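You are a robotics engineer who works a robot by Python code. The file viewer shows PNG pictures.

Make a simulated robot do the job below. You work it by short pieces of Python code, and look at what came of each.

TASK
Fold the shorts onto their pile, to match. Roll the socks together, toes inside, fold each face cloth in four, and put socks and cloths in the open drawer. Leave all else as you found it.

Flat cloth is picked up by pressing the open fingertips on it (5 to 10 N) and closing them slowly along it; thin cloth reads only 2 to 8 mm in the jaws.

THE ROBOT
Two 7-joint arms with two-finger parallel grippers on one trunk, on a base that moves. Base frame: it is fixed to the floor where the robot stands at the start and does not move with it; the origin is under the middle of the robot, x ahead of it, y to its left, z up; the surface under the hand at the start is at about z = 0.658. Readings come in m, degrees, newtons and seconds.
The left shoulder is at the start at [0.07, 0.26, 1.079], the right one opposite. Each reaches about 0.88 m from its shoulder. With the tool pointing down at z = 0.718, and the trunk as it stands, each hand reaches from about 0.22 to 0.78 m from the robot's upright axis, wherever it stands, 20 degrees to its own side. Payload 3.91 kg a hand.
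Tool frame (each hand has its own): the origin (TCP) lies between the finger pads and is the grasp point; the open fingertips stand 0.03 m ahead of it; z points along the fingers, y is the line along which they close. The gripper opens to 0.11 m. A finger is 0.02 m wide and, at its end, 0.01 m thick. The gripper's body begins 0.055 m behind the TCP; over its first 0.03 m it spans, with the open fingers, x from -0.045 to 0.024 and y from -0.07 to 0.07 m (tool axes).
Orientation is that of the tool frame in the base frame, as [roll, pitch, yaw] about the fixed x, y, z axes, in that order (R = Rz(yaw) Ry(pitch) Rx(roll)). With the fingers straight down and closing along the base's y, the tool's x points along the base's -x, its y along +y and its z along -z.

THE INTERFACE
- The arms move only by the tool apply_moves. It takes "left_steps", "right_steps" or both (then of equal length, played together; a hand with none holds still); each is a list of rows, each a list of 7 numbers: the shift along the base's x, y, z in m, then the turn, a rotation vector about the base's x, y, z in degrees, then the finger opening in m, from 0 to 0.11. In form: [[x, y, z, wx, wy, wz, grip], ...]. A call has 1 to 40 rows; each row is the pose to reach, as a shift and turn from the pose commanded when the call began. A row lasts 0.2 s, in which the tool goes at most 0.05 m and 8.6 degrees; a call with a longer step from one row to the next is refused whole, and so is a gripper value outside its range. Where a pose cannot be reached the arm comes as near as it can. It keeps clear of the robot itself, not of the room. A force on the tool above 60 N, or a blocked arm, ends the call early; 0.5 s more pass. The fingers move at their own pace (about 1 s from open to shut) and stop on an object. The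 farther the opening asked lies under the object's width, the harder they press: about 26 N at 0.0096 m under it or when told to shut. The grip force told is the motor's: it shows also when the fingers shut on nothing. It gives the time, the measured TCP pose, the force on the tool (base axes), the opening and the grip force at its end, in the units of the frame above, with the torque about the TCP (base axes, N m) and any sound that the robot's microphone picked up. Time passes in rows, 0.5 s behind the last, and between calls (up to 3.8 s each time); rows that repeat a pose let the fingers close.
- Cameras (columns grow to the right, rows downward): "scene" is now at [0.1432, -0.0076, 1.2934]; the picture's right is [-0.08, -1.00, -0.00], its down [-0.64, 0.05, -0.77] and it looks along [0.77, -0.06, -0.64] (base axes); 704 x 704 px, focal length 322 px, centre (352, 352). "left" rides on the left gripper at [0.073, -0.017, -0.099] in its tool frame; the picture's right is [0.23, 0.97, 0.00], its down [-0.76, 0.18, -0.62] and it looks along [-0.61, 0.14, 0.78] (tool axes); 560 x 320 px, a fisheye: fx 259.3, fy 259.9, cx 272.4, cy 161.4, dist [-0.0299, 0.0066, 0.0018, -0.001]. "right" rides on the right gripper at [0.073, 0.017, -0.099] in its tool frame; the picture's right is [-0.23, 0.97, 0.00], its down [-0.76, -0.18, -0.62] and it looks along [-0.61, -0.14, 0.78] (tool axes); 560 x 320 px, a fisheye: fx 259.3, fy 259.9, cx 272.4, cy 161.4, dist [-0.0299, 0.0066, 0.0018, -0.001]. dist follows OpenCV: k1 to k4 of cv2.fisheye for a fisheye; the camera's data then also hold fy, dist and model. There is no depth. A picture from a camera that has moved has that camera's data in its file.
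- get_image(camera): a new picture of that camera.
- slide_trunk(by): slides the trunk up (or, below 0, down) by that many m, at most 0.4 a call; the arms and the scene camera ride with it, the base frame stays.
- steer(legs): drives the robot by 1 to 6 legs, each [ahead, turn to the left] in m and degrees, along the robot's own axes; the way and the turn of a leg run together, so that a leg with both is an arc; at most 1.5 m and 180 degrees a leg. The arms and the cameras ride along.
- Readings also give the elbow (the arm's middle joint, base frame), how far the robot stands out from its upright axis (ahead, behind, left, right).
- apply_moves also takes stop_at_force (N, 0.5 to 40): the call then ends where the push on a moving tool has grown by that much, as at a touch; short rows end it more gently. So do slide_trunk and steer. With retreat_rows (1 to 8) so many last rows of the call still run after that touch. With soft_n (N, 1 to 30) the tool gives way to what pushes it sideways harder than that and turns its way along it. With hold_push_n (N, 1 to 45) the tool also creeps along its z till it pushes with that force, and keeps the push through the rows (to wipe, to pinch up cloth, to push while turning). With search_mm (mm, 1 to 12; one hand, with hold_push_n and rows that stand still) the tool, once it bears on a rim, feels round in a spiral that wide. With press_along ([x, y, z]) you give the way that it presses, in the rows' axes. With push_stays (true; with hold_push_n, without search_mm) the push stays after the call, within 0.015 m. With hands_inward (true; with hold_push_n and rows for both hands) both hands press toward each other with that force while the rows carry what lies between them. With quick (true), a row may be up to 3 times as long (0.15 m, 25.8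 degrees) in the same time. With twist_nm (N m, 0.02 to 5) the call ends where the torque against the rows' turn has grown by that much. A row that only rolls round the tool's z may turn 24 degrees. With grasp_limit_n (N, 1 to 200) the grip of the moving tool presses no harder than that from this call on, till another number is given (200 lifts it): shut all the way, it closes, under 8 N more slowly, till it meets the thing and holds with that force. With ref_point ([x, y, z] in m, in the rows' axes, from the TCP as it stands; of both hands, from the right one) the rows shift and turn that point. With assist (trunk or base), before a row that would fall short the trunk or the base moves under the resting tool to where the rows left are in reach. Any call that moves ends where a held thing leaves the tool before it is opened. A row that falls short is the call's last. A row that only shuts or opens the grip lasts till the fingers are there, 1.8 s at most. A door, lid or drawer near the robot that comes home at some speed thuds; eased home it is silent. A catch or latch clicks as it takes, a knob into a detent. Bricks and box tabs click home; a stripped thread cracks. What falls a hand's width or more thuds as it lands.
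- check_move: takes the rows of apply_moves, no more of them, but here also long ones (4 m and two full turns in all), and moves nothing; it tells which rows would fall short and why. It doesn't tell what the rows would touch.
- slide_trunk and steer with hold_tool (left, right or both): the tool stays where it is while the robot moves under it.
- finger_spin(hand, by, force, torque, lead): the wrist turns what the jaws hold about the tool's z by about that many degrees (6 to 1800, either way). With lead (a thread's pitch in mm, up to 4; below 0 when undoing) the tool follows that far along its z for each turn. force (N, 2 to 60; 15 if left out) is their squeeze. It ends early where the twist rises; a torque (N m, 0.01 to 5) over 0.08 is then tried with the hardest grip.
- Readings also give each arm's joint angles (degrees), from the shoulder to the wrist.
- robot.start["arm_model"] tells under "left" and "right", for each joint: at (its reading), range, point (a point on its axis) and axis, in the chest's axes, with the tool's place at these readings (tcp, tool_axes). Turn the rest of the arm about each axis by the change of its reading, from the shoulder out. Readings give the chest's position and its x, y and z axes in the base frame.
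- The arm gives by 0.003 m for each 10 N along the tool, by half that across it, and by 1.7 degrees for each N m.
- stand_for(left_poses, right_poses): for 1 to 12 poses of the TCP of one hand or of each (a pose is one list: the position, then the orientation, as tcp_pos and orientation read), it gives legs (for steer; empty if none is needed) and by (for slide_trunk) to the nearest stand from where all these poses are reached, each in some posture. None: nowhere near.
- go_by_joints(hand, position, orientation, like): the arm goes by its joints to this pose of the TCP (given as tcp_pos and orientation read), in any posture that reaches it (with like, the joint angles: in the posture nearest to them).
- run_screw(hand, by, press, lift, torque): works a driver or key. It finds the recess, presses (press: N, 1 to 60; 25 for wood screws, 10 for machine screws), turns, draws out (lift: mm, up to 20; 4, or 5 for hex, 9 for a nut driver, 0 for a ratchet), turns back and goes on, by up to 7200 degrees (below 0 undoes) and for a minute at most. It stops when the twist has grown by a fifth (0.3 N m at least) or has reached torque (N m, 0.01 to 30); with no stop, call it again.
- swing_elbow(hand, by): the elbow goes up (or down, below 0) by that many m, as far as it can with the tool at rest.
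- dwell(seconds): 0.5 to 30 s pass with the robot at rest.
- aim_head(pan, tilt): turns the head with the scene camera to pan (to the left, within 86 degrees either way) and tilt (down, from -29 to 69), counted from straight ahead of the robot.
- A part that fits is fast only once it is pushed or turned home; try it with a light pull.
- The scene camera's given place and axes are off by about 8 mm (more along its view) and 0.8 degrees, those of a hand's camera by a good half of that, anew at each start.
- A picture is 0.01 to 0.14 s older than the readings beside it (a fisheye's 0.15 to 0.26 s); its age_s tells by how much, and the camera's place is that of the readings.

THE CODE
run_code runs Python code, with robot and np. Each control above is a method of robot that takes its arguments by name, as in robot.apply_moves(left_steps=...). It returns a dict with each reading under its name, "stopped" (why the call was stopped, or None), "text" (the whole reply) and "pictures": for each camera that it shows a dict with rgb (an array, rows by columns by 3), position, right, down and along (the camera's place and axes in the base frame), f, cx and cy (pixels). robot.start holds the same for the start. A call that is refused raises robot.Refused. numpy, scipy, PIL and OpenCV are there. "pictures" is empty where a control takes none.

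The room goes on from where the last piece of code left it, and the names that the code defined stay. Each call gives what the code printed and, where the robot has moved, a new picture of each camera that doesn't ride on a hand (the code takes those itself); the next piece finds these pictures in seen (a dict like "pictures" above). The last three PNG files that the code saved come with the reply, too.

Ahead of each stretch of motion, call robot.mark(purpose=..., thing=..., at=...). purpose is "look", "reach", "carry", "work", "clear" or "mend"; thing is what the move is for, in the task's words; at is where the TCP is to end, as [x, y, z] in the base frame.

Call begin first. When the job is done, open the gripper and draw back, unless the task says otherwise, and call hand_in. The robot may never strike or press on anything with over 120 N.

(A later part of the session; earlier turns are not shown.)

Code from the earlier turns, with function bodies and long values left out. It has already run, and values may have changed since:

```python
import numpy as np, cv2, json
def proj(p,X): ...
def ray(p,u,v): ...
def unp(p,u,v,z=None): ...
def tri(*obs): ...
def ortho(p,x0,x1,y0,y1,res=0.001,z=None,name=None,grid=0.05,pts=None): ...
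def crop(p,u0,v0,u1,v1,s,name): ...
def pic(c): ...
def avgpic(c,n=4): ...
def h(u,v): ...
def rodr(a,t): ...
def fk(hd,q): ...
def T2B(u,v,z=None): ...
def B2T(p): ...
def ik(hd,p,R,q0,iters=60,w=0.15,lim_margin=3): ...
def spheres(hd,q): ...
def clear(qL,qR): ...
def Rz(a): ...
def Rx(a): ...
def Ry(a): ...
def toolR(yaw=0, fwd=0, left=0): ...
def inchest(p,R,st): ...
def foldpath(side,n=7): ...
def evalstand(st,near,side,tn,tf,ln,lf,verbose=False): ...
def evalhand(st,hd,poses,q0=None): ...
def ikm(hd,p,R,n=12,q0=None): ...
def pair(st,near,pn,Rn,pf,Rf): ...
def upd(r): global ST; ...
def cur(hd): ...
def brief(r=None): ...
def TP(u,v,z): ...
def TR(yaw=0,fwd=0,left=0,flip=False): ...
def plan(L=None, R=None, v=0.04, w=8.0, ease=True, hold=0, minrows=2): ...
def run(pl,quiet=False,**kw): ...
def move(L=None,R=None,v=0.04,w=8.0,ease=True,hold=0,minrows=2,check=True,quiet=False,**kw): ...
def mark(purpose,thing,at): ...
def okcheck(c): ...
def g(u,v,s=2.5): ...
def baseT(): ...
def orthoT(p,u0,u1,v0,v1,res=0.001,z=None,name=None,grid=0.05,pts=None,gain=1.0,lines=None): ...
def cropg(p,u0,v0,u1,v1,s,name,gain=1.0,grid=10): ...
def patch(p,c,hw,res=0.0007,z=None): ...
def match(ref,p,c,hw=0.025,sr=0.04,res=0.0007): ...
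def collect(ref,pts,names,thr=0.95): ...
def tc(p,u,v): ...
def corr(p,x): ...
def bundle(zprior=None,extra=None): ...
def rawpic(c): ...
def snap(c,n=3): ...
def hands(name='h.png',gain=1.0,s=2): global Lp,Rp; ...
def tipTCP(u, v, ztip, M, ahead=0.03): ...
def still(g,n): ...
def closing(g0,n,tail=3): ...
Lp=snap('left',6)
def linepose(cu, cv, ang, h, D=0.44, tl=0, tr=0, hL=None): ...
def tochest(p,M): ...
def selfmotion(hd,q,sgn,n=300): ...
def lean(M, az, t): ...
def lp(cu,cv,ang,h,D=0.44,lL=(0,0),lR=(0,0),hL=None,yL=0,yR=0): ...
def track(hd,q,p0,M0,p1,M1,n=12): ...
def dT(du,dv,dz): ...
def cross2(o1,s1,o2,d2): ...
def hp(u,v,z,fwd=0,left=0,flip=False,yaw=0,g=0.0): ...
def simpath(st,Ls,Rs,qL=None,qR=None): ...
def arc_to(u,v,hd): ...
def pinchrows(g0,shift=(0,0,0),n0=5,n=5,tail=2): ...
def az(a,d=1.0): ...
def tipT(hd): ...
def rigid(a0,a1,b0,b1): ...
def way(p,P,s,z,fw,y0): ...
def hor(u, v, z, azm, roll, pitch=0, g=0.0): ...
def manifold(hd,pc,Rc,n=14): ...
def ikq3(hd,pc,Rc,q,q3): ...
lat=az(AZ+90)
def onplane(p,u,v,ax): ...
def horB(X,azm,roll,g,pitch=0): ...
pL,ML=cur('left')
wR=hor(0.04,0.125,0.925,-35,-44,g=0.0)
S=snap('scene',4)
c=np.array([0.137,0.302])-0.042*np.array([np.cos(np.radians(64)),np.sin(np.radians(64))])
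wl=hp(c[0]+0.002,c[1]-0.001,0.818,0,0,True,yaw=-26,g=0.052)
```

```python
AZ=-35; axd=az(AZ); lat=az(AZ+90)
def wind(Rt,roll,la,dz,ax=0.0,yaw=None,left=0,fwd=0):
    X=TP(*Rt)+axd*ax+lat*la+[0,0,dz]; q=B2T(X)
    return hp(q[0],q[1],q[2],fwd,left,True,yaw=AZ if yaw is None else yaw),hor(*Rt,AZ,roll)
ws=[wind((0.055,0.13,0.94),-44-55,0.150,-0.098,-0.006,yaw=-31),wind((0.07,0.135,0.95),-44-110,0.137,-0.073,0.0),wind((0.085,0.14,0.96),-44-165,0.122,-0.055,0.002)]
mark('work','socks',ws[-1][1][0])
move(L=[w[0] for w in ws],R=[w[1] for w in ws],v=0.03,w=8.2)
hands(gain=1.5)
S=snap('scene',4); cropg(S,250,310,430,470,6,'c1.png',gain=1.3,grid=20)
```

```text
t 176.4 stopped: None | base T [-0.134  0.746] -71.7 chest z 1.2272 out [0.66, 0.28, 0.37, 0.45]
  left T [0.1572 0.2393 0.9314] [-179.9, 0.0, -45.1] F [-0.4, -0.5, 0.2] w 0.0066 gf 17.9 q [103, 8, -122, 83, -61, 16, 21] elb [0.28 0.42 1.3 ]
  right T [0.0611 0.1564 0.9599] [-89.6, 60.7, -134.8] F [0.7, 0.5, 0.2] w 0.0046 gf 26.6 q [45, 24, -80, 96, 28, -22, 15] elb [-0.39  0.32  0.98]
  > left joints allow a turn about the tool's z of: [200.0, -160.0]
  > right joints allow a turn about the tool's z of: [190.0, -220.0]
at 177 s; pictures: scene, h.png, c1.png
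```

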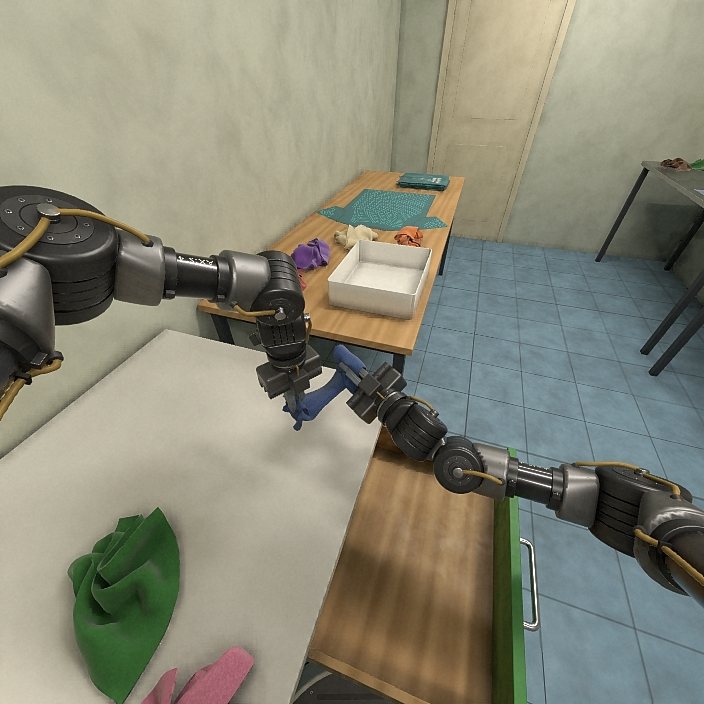

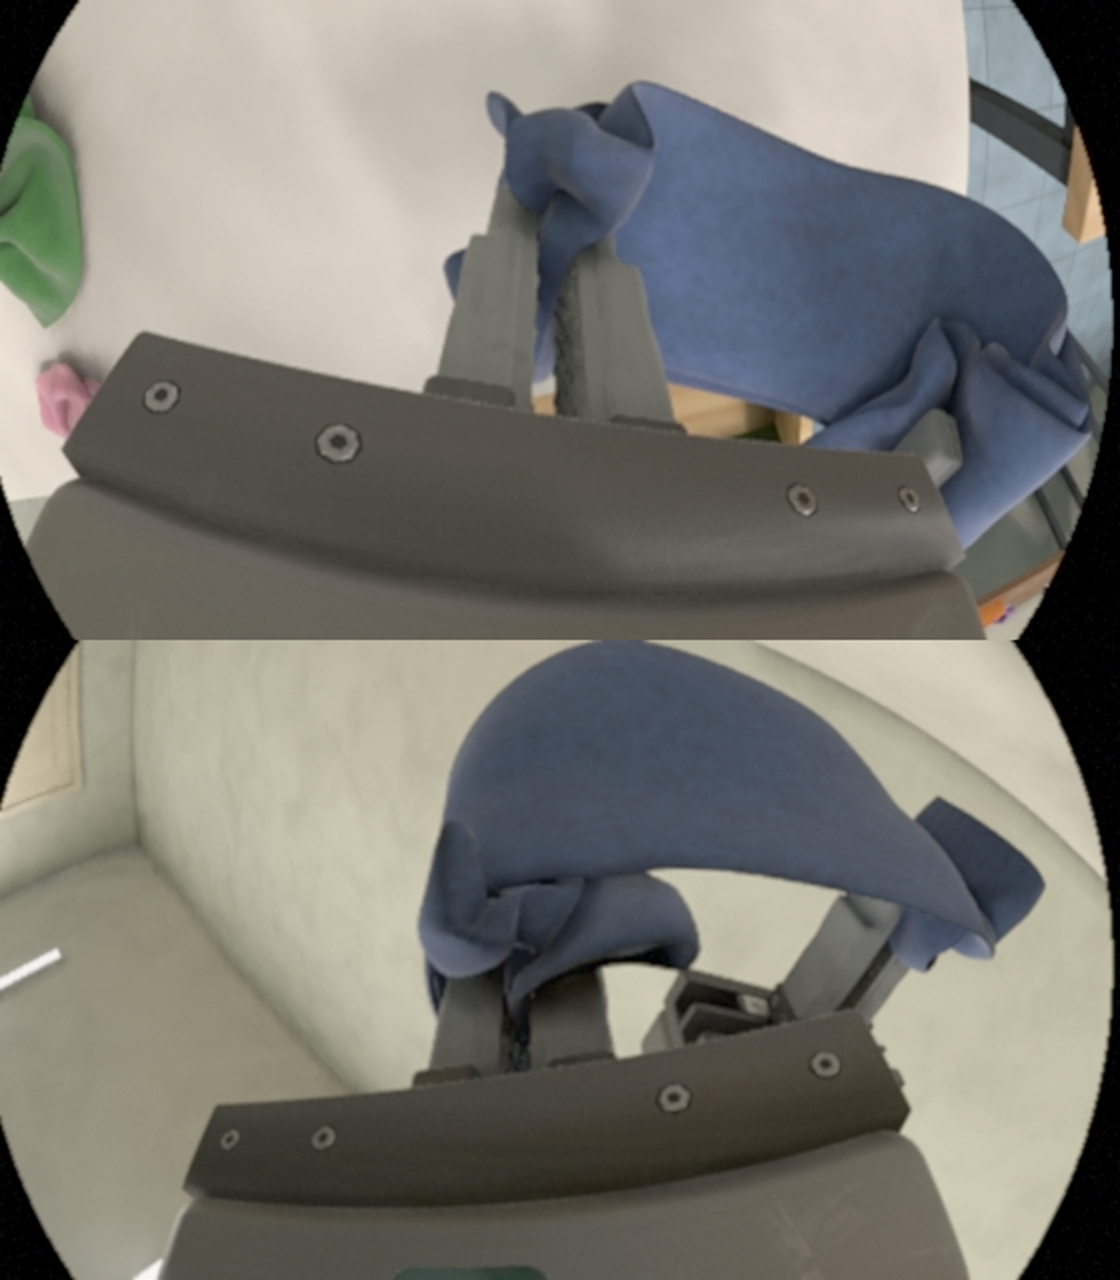

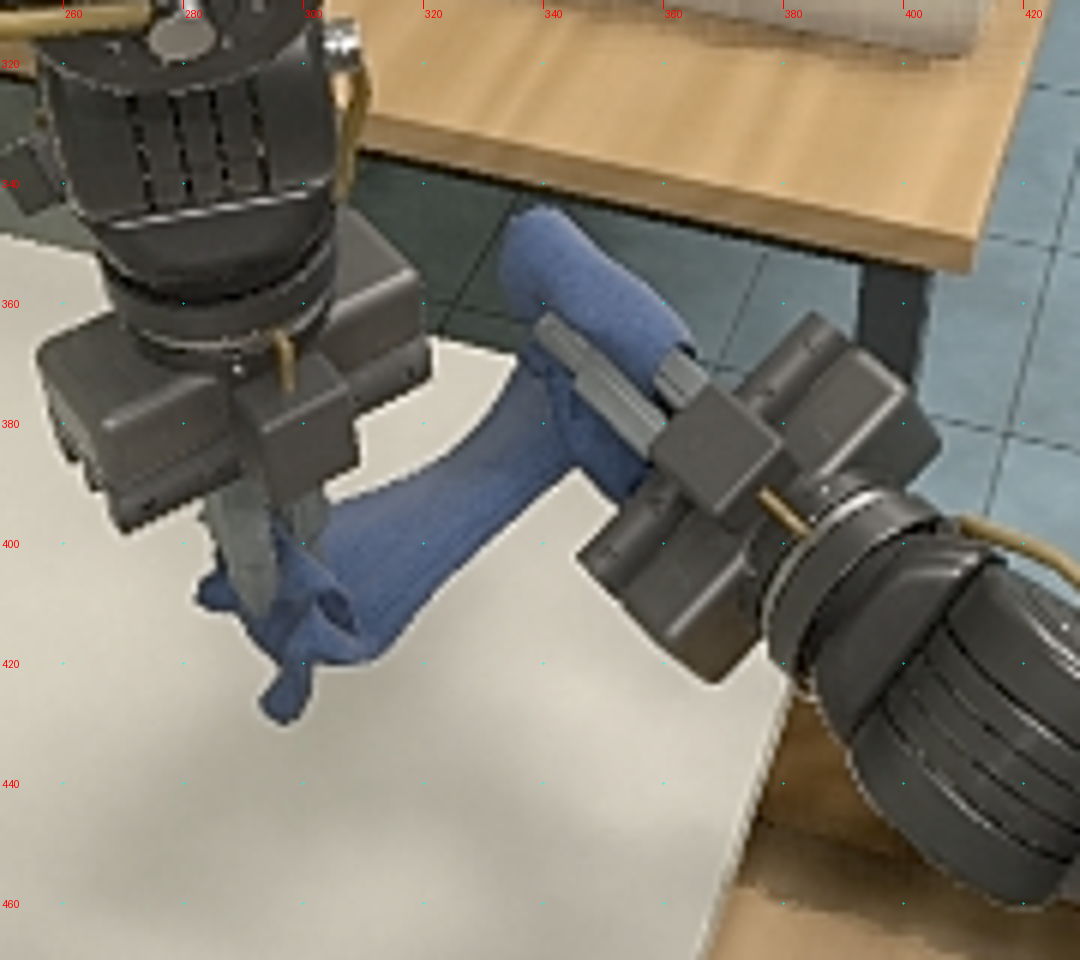

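```python
Rt=(0.085,0.14,0.96)
ws=[wind(Rt,-209-62,0.101,-0.04,-0.010),wind(Rt,-209-124,0.080,-0.02,-0.014),wind(Rt,-209-186,0.060,0.003,-0.014)]
mark('work','socks',ws[-1][1][0])
move(L=[w[0] for w in ws],R=[w[1] for w in ws],v=0.03,w=8.2)
hands(gain=1.5)
S=snap('scene',4); cropg(S,250,310,430,470,6,'c1.png',gain=1.3,grid=20)
```

```text
t 182.0 stopped: None | base T [-0.134  0.746] -71.7 chest z 1.2278 out [0.67, 0.28, 0.33, 0.44]
  left T [0.1078 0.1965 0.9926] [-180.0, 0.0, -44.9] F [-2.0, -2.7, -1.9] w 0.007 gf 18.6 q [108, -2, -122, 70, -65, 27, 20] elb [0.22 0.41 1.33]
  right T [0.0603 0.1573 0.9607] [89.8, -55.1, 45.5] F [2.2, 2.8, 1.9] w 0.0046 gf 26.3 q [70, 20, -123, 94, 53, -32, -150] elb [-0.35  0.25  1.09]
  > left joints allow a turn about the tool's z of: [210.0, -160.0]
  > right joints allow a turn about the tool's z of: [360.0, -30.0]
at 183 s; pictures: scene, h.png, c1.png
```

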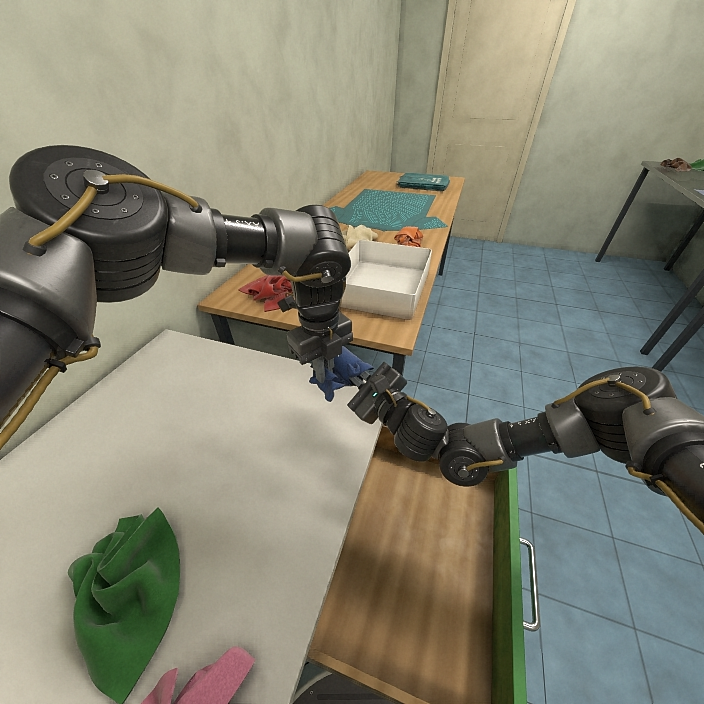

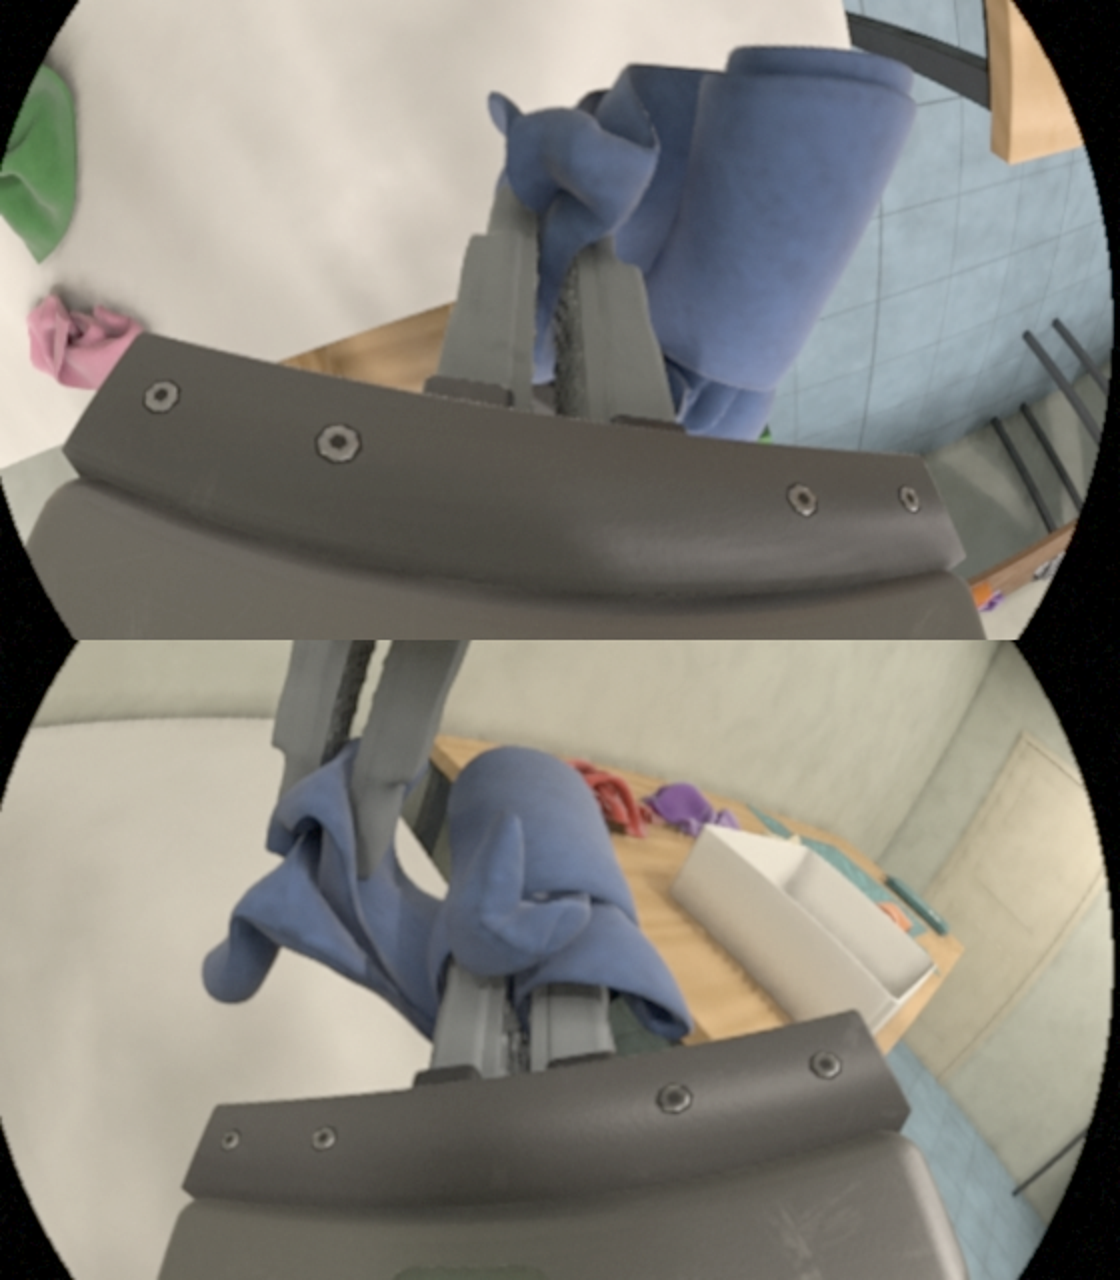

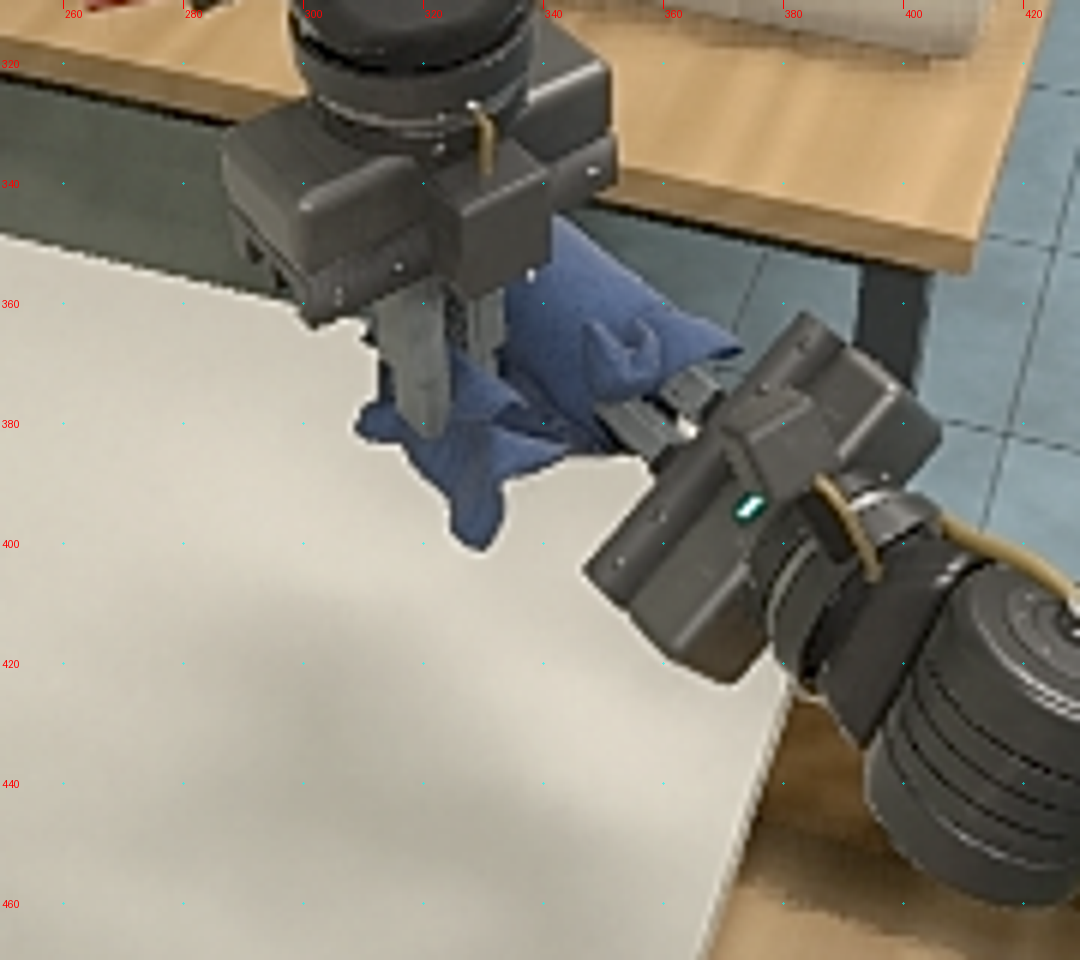

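```python
def orb(th,r,roll,ax=-0.016): return wind(Rt,roll,r*np.cos(np.radians(th)),r*np.sin(np.radians(th)),ax)
ws=[orb(22,0.055,-397),orb(44,0.049,-397),orb(68,0.043,-390),orb(92,0.042,-370),orb(135,0.043,-327),orb(176,0.047,-286)]
mark('work','socks',ws[-1][0][0])
move(L=[w[0] for w in ws],R=[w[1] for w in ws],v=0.01,w=8)
hands(gain=1.5)
S=snap('scene',4); cropg(S,270,300,430,440,7,'c1.png',gain=1.3,grid=20)
```

```text
CHECK: left hand would fall short: row 17, 18, 19, 20, 21 (row 17: joint 2, 3 at its end (1 is at the shoulder); short by 0.007 m and 0.0 degrees; another posture of the arm reaches the last pose; with assist the robot looks for a place from which the rows are in reach)
Traceback (most recent call last):
  File "code73", line 5, in <module>
    move(L=[w[0] for w in ws],R=[w[1] for w in ws],v=0.01,w=8)
    ~~~~^^^^^^^^^^^^^^^^^^^^^^^^^^^^^^^^^^^^^^^^^^^^^^^^^^^^^^
  File "code11", line 64, in move
    if not okcheck(c): print('CHECK:',c['text']); raise RuntimeError('not reachable')
                                                  ^^^^^^^^^^^^^^^^^^^^^^^^^^^^^^^^^^^
RuntimeError: not reachable
at 184 s; pictures: scene
```

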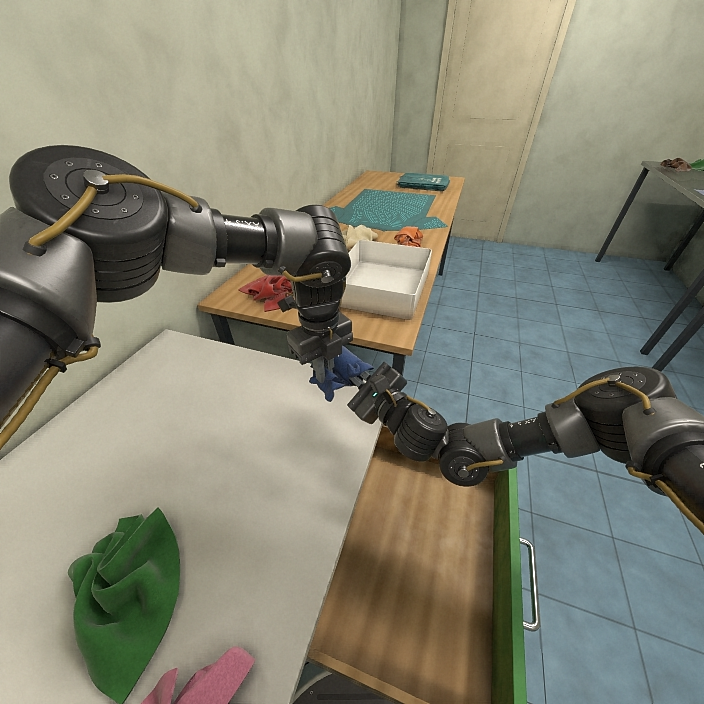

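```python
Rt0=np.array([0.085,0.14,0.96]); Rt1=np.array([0.145,0.225,0.96])
def orb(th,r,roll,s,ax=-0.016): return wind(tuple(Rt0+(Rt1-Rt0)*s),roll,r*np.cos(np.radians(th)),r*np.sin(np.radians(th)),ax)
ws=[orb(22,0.055,-397,0.08),orb(44,0.049,-397,0.2),orb(68,0.043,-390,0.35),orb(92,0.042,-370,0.52),orb(135,0.043,-327,0.8),orb(176,0.047,-286,1)]
mark('work','socks',ws[-1][0][0])
move(L=[w[0] for w in ws],R=[w[1] for w in ws],v=0.01,w=8)
Rt=tuple(Rt1)
hands(gain=1.5)
S=snap('scene',4); cropg(S,230,320,390,460,7,'c1.png',gain=1.3,grid=20)
```

```text
t 188.2 stopped: None | base T [-0.134  0.746] -71.7 chest z 1.2286 out [0.67, 0.28, 0.32, 0.38]
  left T [0.1081 0.1983 1.0006] [-178.6, 0.1, -45.0] F [8.3, 7.6, 15.3] w 0.0077 gf 20.4 q [108, -2, -122, 69, -67, 29, 18] elb [0.21 0.41 1.33]
  right T [0.1165 0.2381 0.9517] [-91.1, -15.9, -134.8] F [-8.1, -8.0, -15.1] w 0.0042 gf 25.8 q [49, 14, -97, 98, 46, -33, -67] elb [-0.33  0.31  0.98]
  > left joints allow a turn about the tool's z of: [210.0, -160.0]
  > right joints allow a turn about the tool's z of: [270.0, -130.0]
at 190 s; pictures: scene, h.png, c1.png
```

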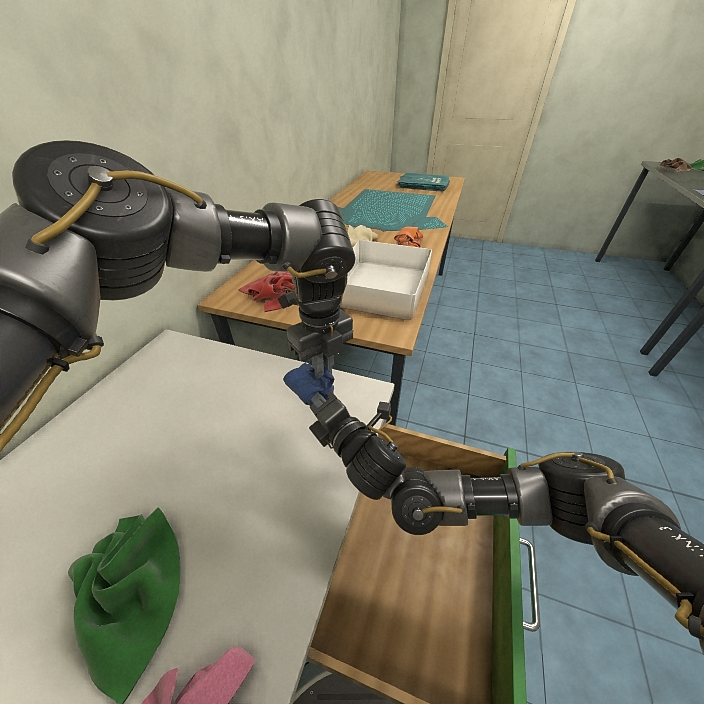

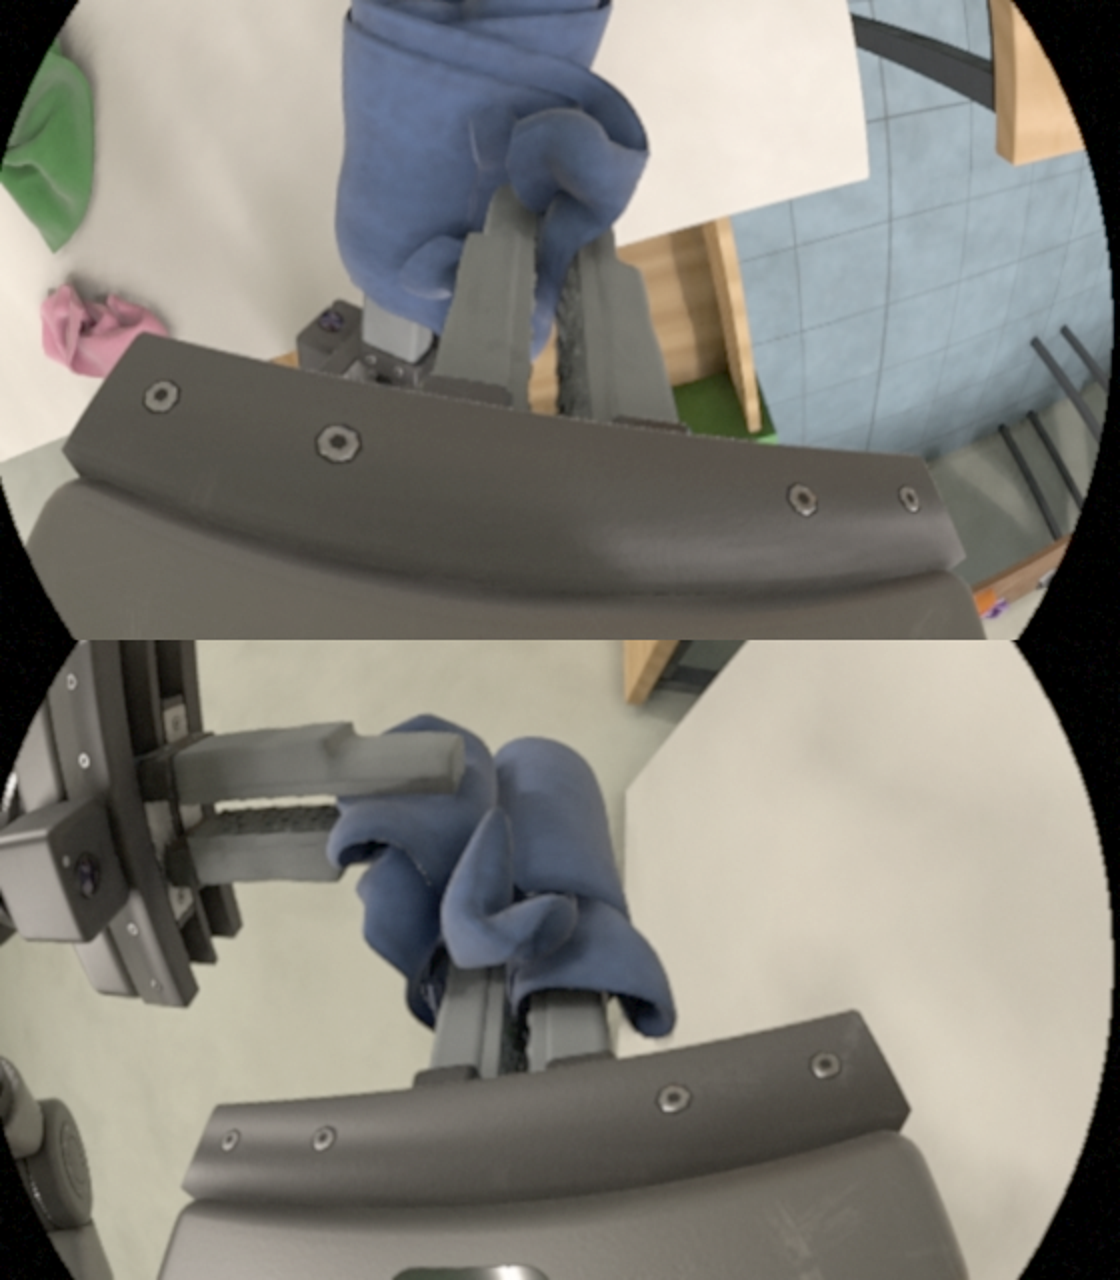

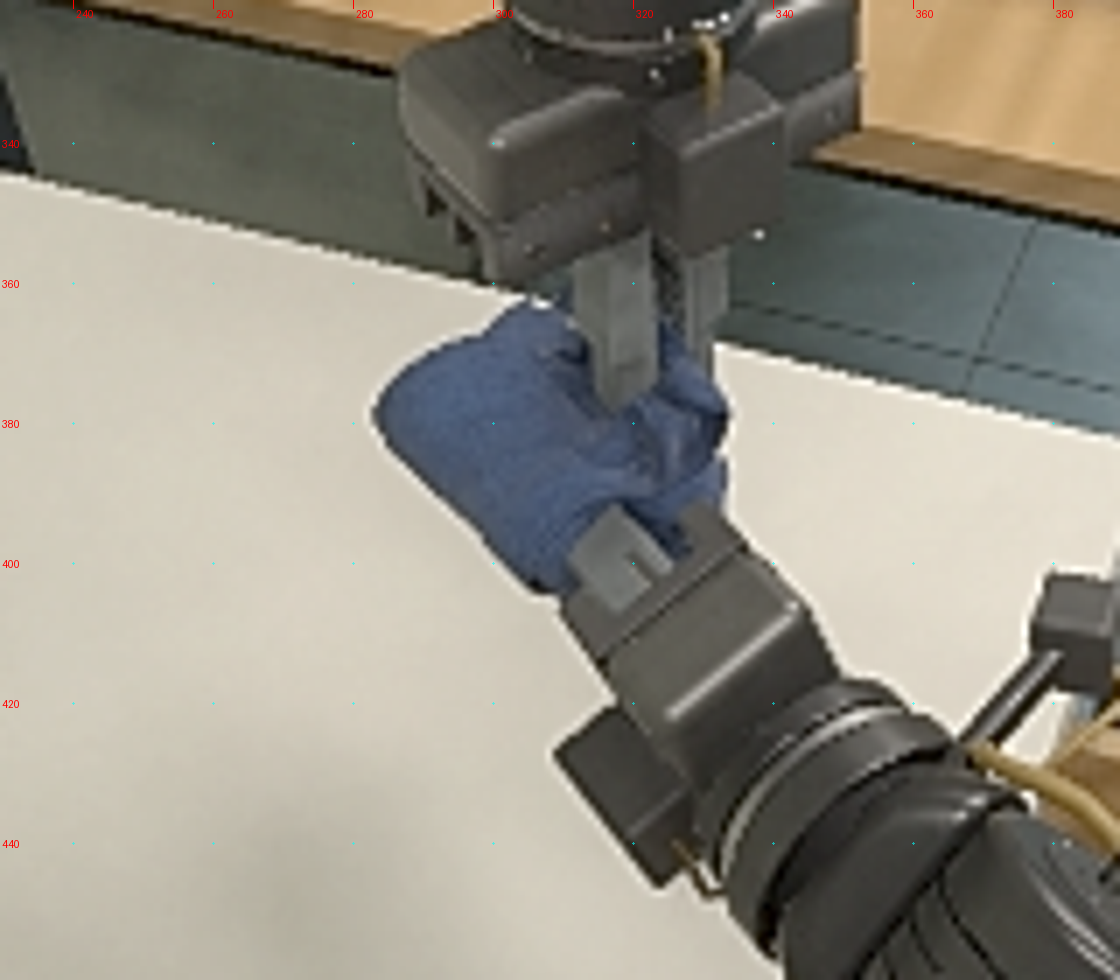

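```python
Rt=tuple(Rt1)
def Lat(la,dz,ax,g,left=0):
    q=B2T(TP(*Rt)+axd*ax+lat*la+[0,0,dz]); return hp(q[0],q[1],q[2],0,left,True,yaw=AZ,g=g)
mark('clear','socks',Lat(-0.07,0.06,0.0,0.08)[0])
move(L=[Lat(-0.036,0.026,-0.016,0.0)],minrows=2)
move(L=[Lat(-0.05,0.026,-0.016,0.035)],minrows=3,quiet=True)
hands(gain=1.5)
S=snap('scene',4); cropg(S,230,320,390,460,7,'c1.png',gain=1.3,grid=20)
```

```text
t 190.5 stopped: None | base T [-0.134  0.746] -71.7 chest z 1.2285 out [0.66, 0.28, 0.33, 0.38]
  left T [0.1103 0.2046 1.0108] [179.6, -0.4, -45.1] F [4.6, 2.4, 4.4] w 0.007 gf 18.6 q [109, 0, -120, 74, -66, 26, 21] elb [0.23 0.41 1.34]
  right T [0.1183 0.2403 0.9564] [-90.5, -16.1, -134.7] F [-4.7, -2.5, -4.5] w 0.0046 gf 26.3 q [50, 14, -97, 99, 46, -33, -68] elb [-0.33  0.31  0.98]
  > left joints allow a turn about the tool's z of: [210.0, -160.0]
at 193 s; pictures: scene, h.png, c1.png
```

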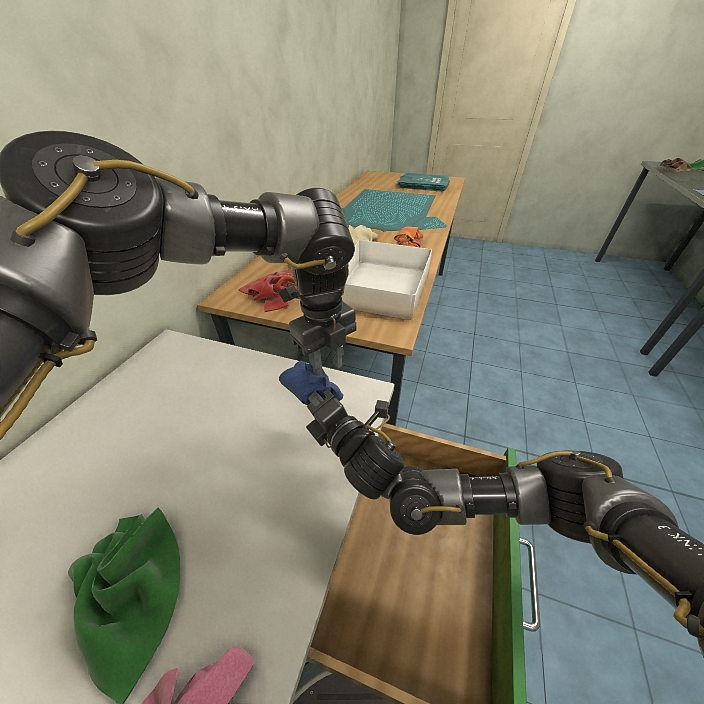

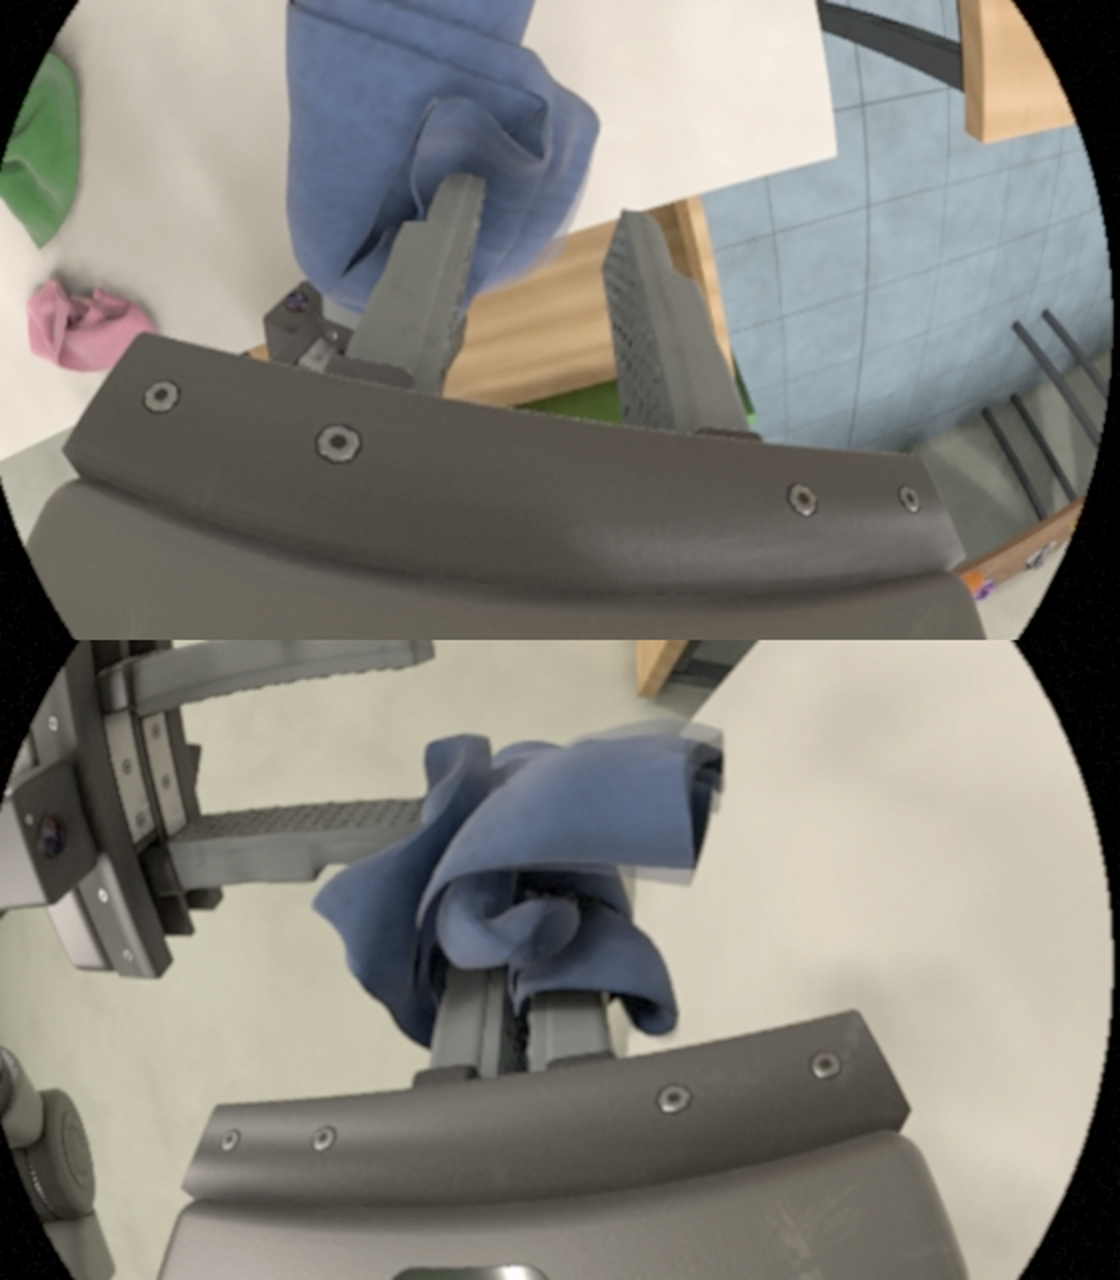

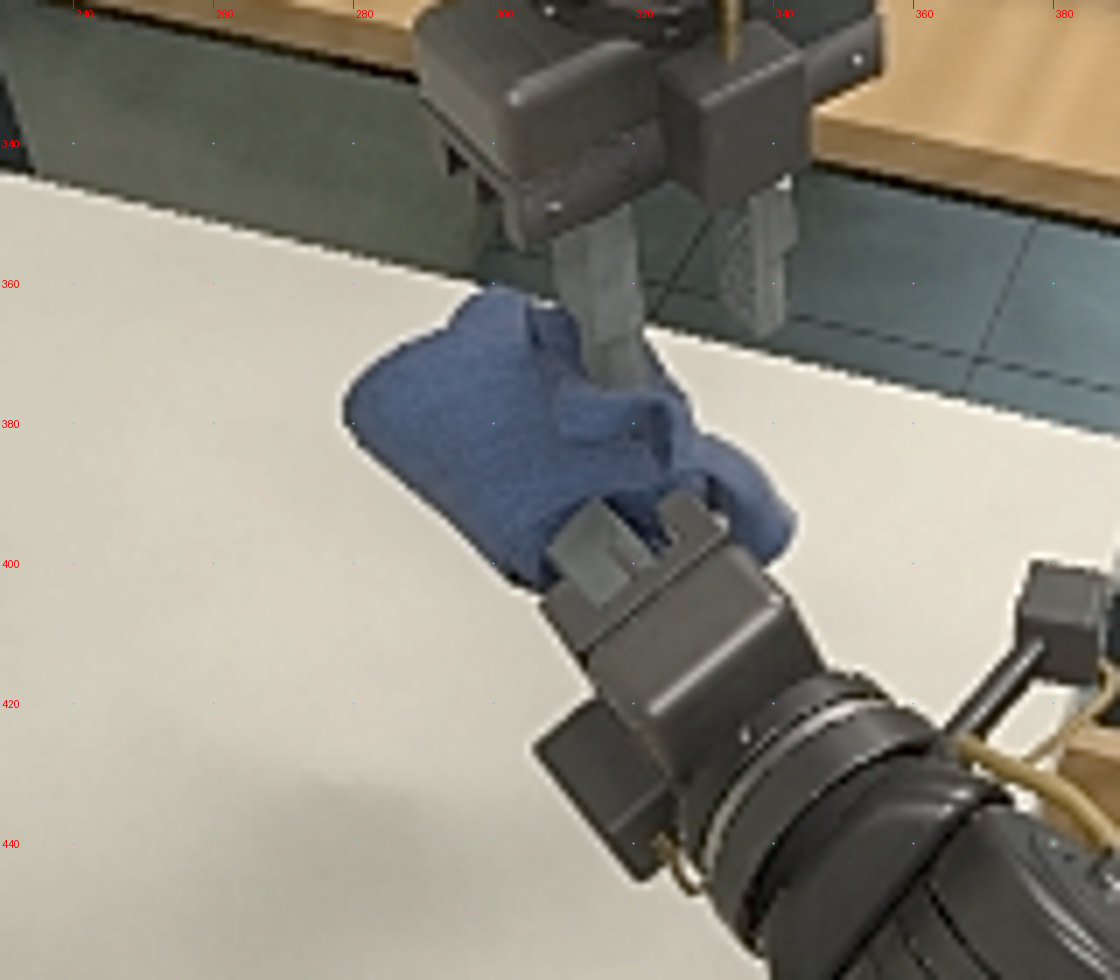

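```python
move(L=[Lat(-0.061,0.008,-0.016,0.035),Lat(-0.075,-0.012,-0.016,0.035),Lat(-0.095,0.0,-0.012,0.04),Lat(-0.075,0.06,0.0,0.06),Lat(-0.02,0.075,0.014,0.09)],v=0.016)
hands(gain=1.5)
S=snap('scene',4); cropg(S,230,320,390,460,7,'c1.png',gain=1.3,grid=20)
```

```text
t 197.4 stopped: None | base T [-0.134  0.746] -71.7 chest z 1.2273 out [0.68, 0.28, 0.33, 0.38]
  left T [0.1456 0.2006 1.0653] [-179.9, 0.0, -45.1] F [0.1, -0.5, 0.1] w 0.0903 gf 0.0 q [115, 2, -122, 71, -69, 34, 15] elb [0.24 0.43 1.37]
  right T [0.1205 0.2422 0.959 ] [-90.3, -16.0, -134.4] F [0.1, -0.1, 0.1] w 0.0046 gf 26.2 q [50, 14, -98, 99, 46, -33, -67] elb [-0.33  0.31  0.98]
  > left joints allow a turn about the tool's z of: [200.0, -160.0]
at 198 s; pictures: scene, h.png, c1.png
```

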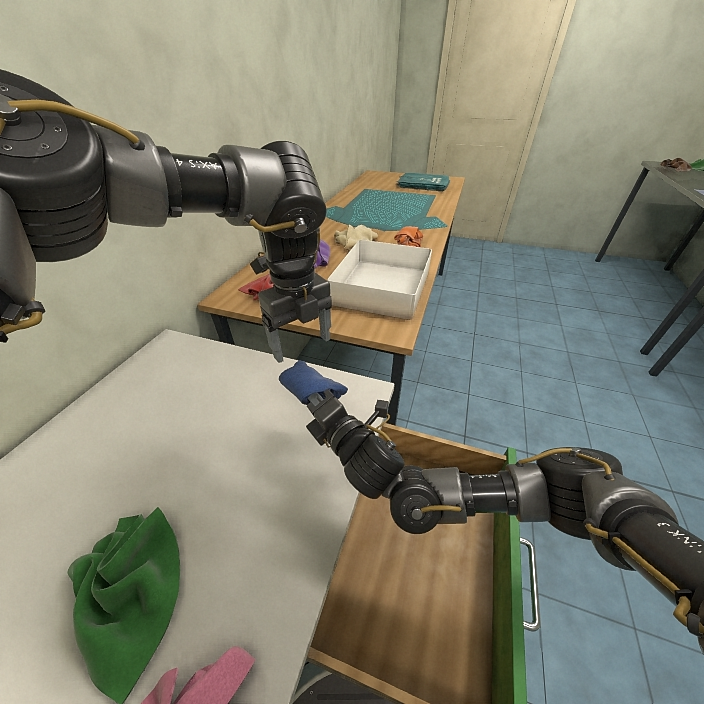

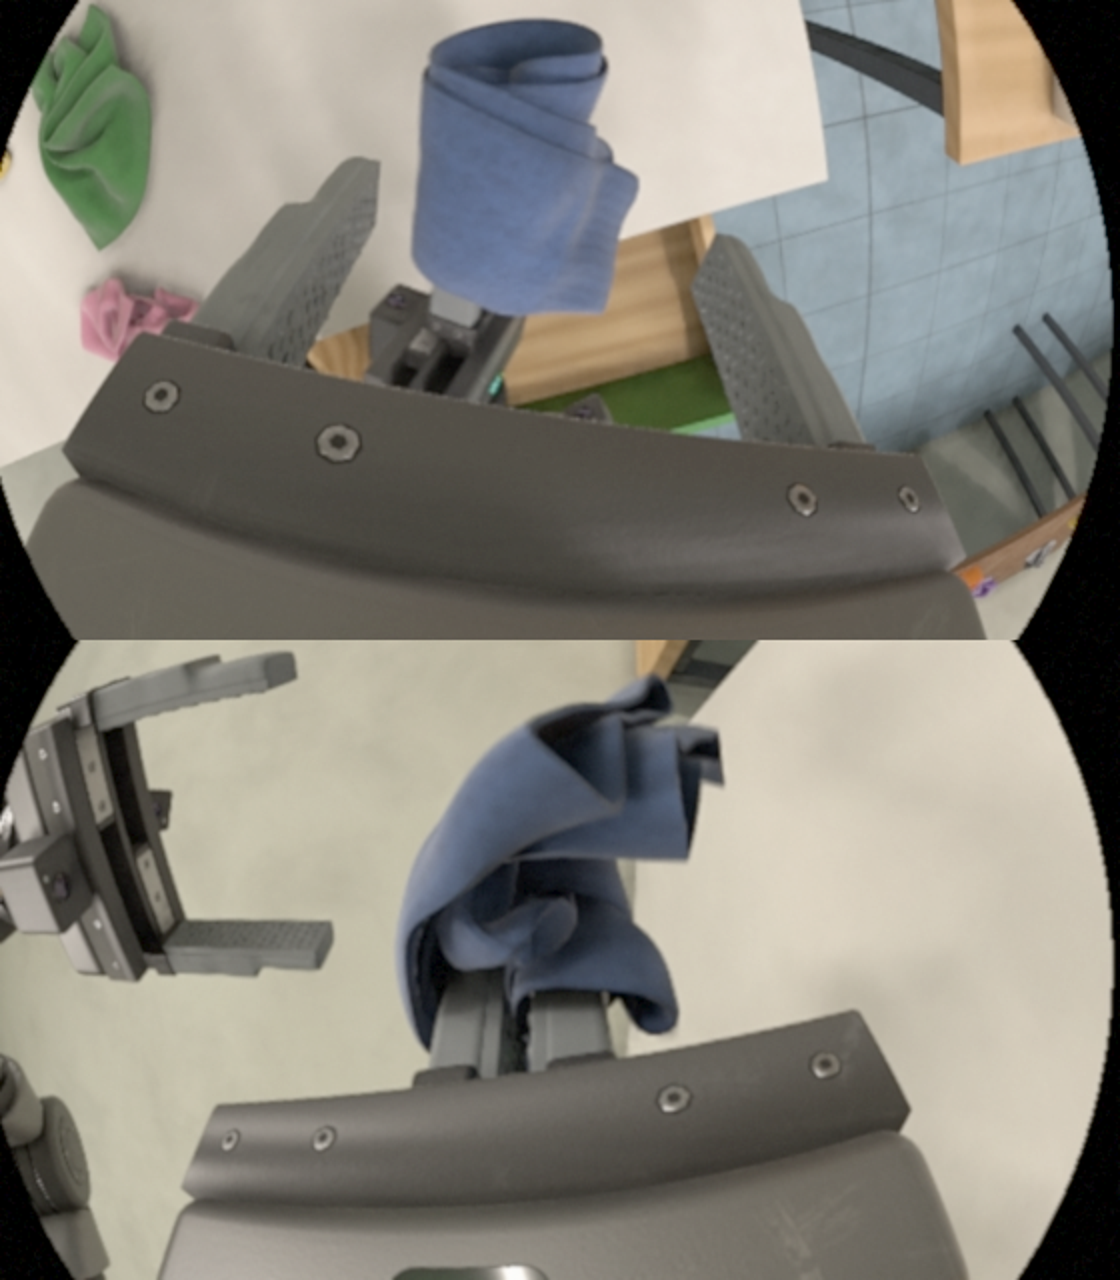

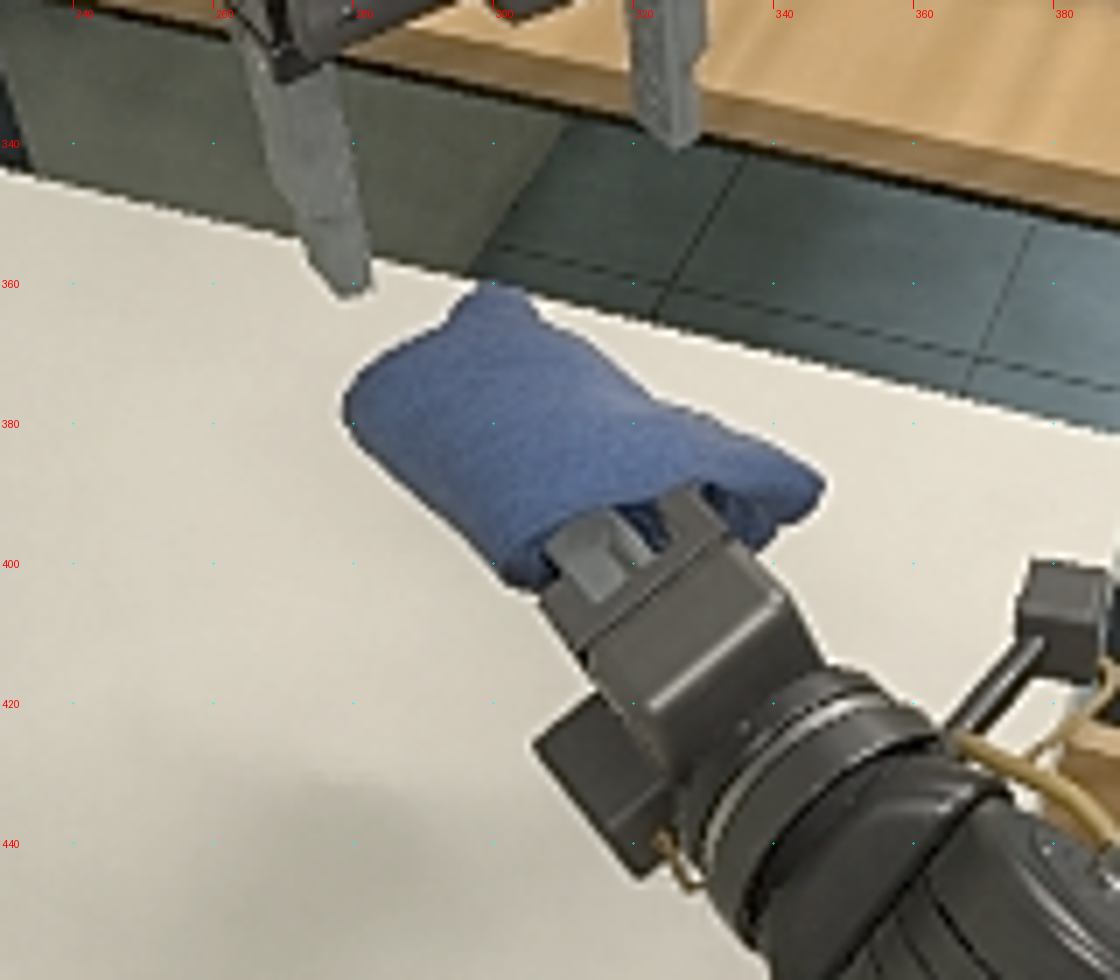

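```python
tR=cur('right')[0]+cur('right')[1][:,2]*0.03
def rel(X): return np.round([(X-tR)@axd,(X-tR)@lat,X[2]-tR[2]],3)
for n,(u,v,z) in dict(farL=(430,55,0.965),farR=(605,60,0.965),farTop=(520,85,0.985),farBot=(520,20,0.935),outL=(425,80,0.975),outR=(597,130,0.965),cuffFar=(638,178,0.95),cuffNear=(605,310,0.955),nearL=(414,255,0.965)).items():
    print(n,rel(unp(Lp,*h(u,v),z=z)))
```

```text
farL [0.041 0.031 0.006]
farR [ 0.053 -0.034  0.006]
farTop [ 0.04  -0.005  0.026]
farBot [ 0.058  0.001 -0.024]
outL [0.033 0.03  0.016]
outR [ 0.024 -0.038  0.006]
cuffFar [ 0.003 -0.065 -0.009]
cuffNear [-0.067 -0.07  -0.004]
nearL [-0.05   0.027  0.006]
at 198 s; pictures: none, as the robot has not moved
```

```python
Rt=tuple(B2T(tR))
w=Lat(-0.001,-0.026,0.0135,0.0)
mark('reach','socks',w[0])
move(L=[Lat(-0.014,0.04,0.0135,0.11),Lat(-0.014,-0.026,0.0135,0.11)],v=0.025,quiet=True)
move(L=[w],minrows=7,hold=2)
hands(gain=1.5)
S=snap('scene',4); cropg(S,230,320,390,460,7,'c1.png',gain=1.3,grid=20)
```

```text
t 202.3 stopped: None | base T [-0.134  0.746] -71.7 chest z 1.2273 out [0.67, 0.28, 0.35, 0.38]
  left T [0.1565 0.2158 0.9624] [179.3, -0.1, -44.8] F [1.1, -3.2, 0.1] w 0.0333 gf 23.0 q [106, 6, -123, 78, -61, 22, 19] elb [0.27 0.42 1.31]
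  right T [0.1202 0.2434 0.9587] [-90.3, -15.5, -134.3] F [-0.7, 3.0, 0.4] w 0.0046 gf 26.0 q [50, 14, -98, 99, 46, -33, -67] elb [-0.33  0.31  0.98]
  > left joints allow a turn about the tool's z of: [200.0, -160.0]
at 202 s; pictures: scene, h.png, c1.png
```

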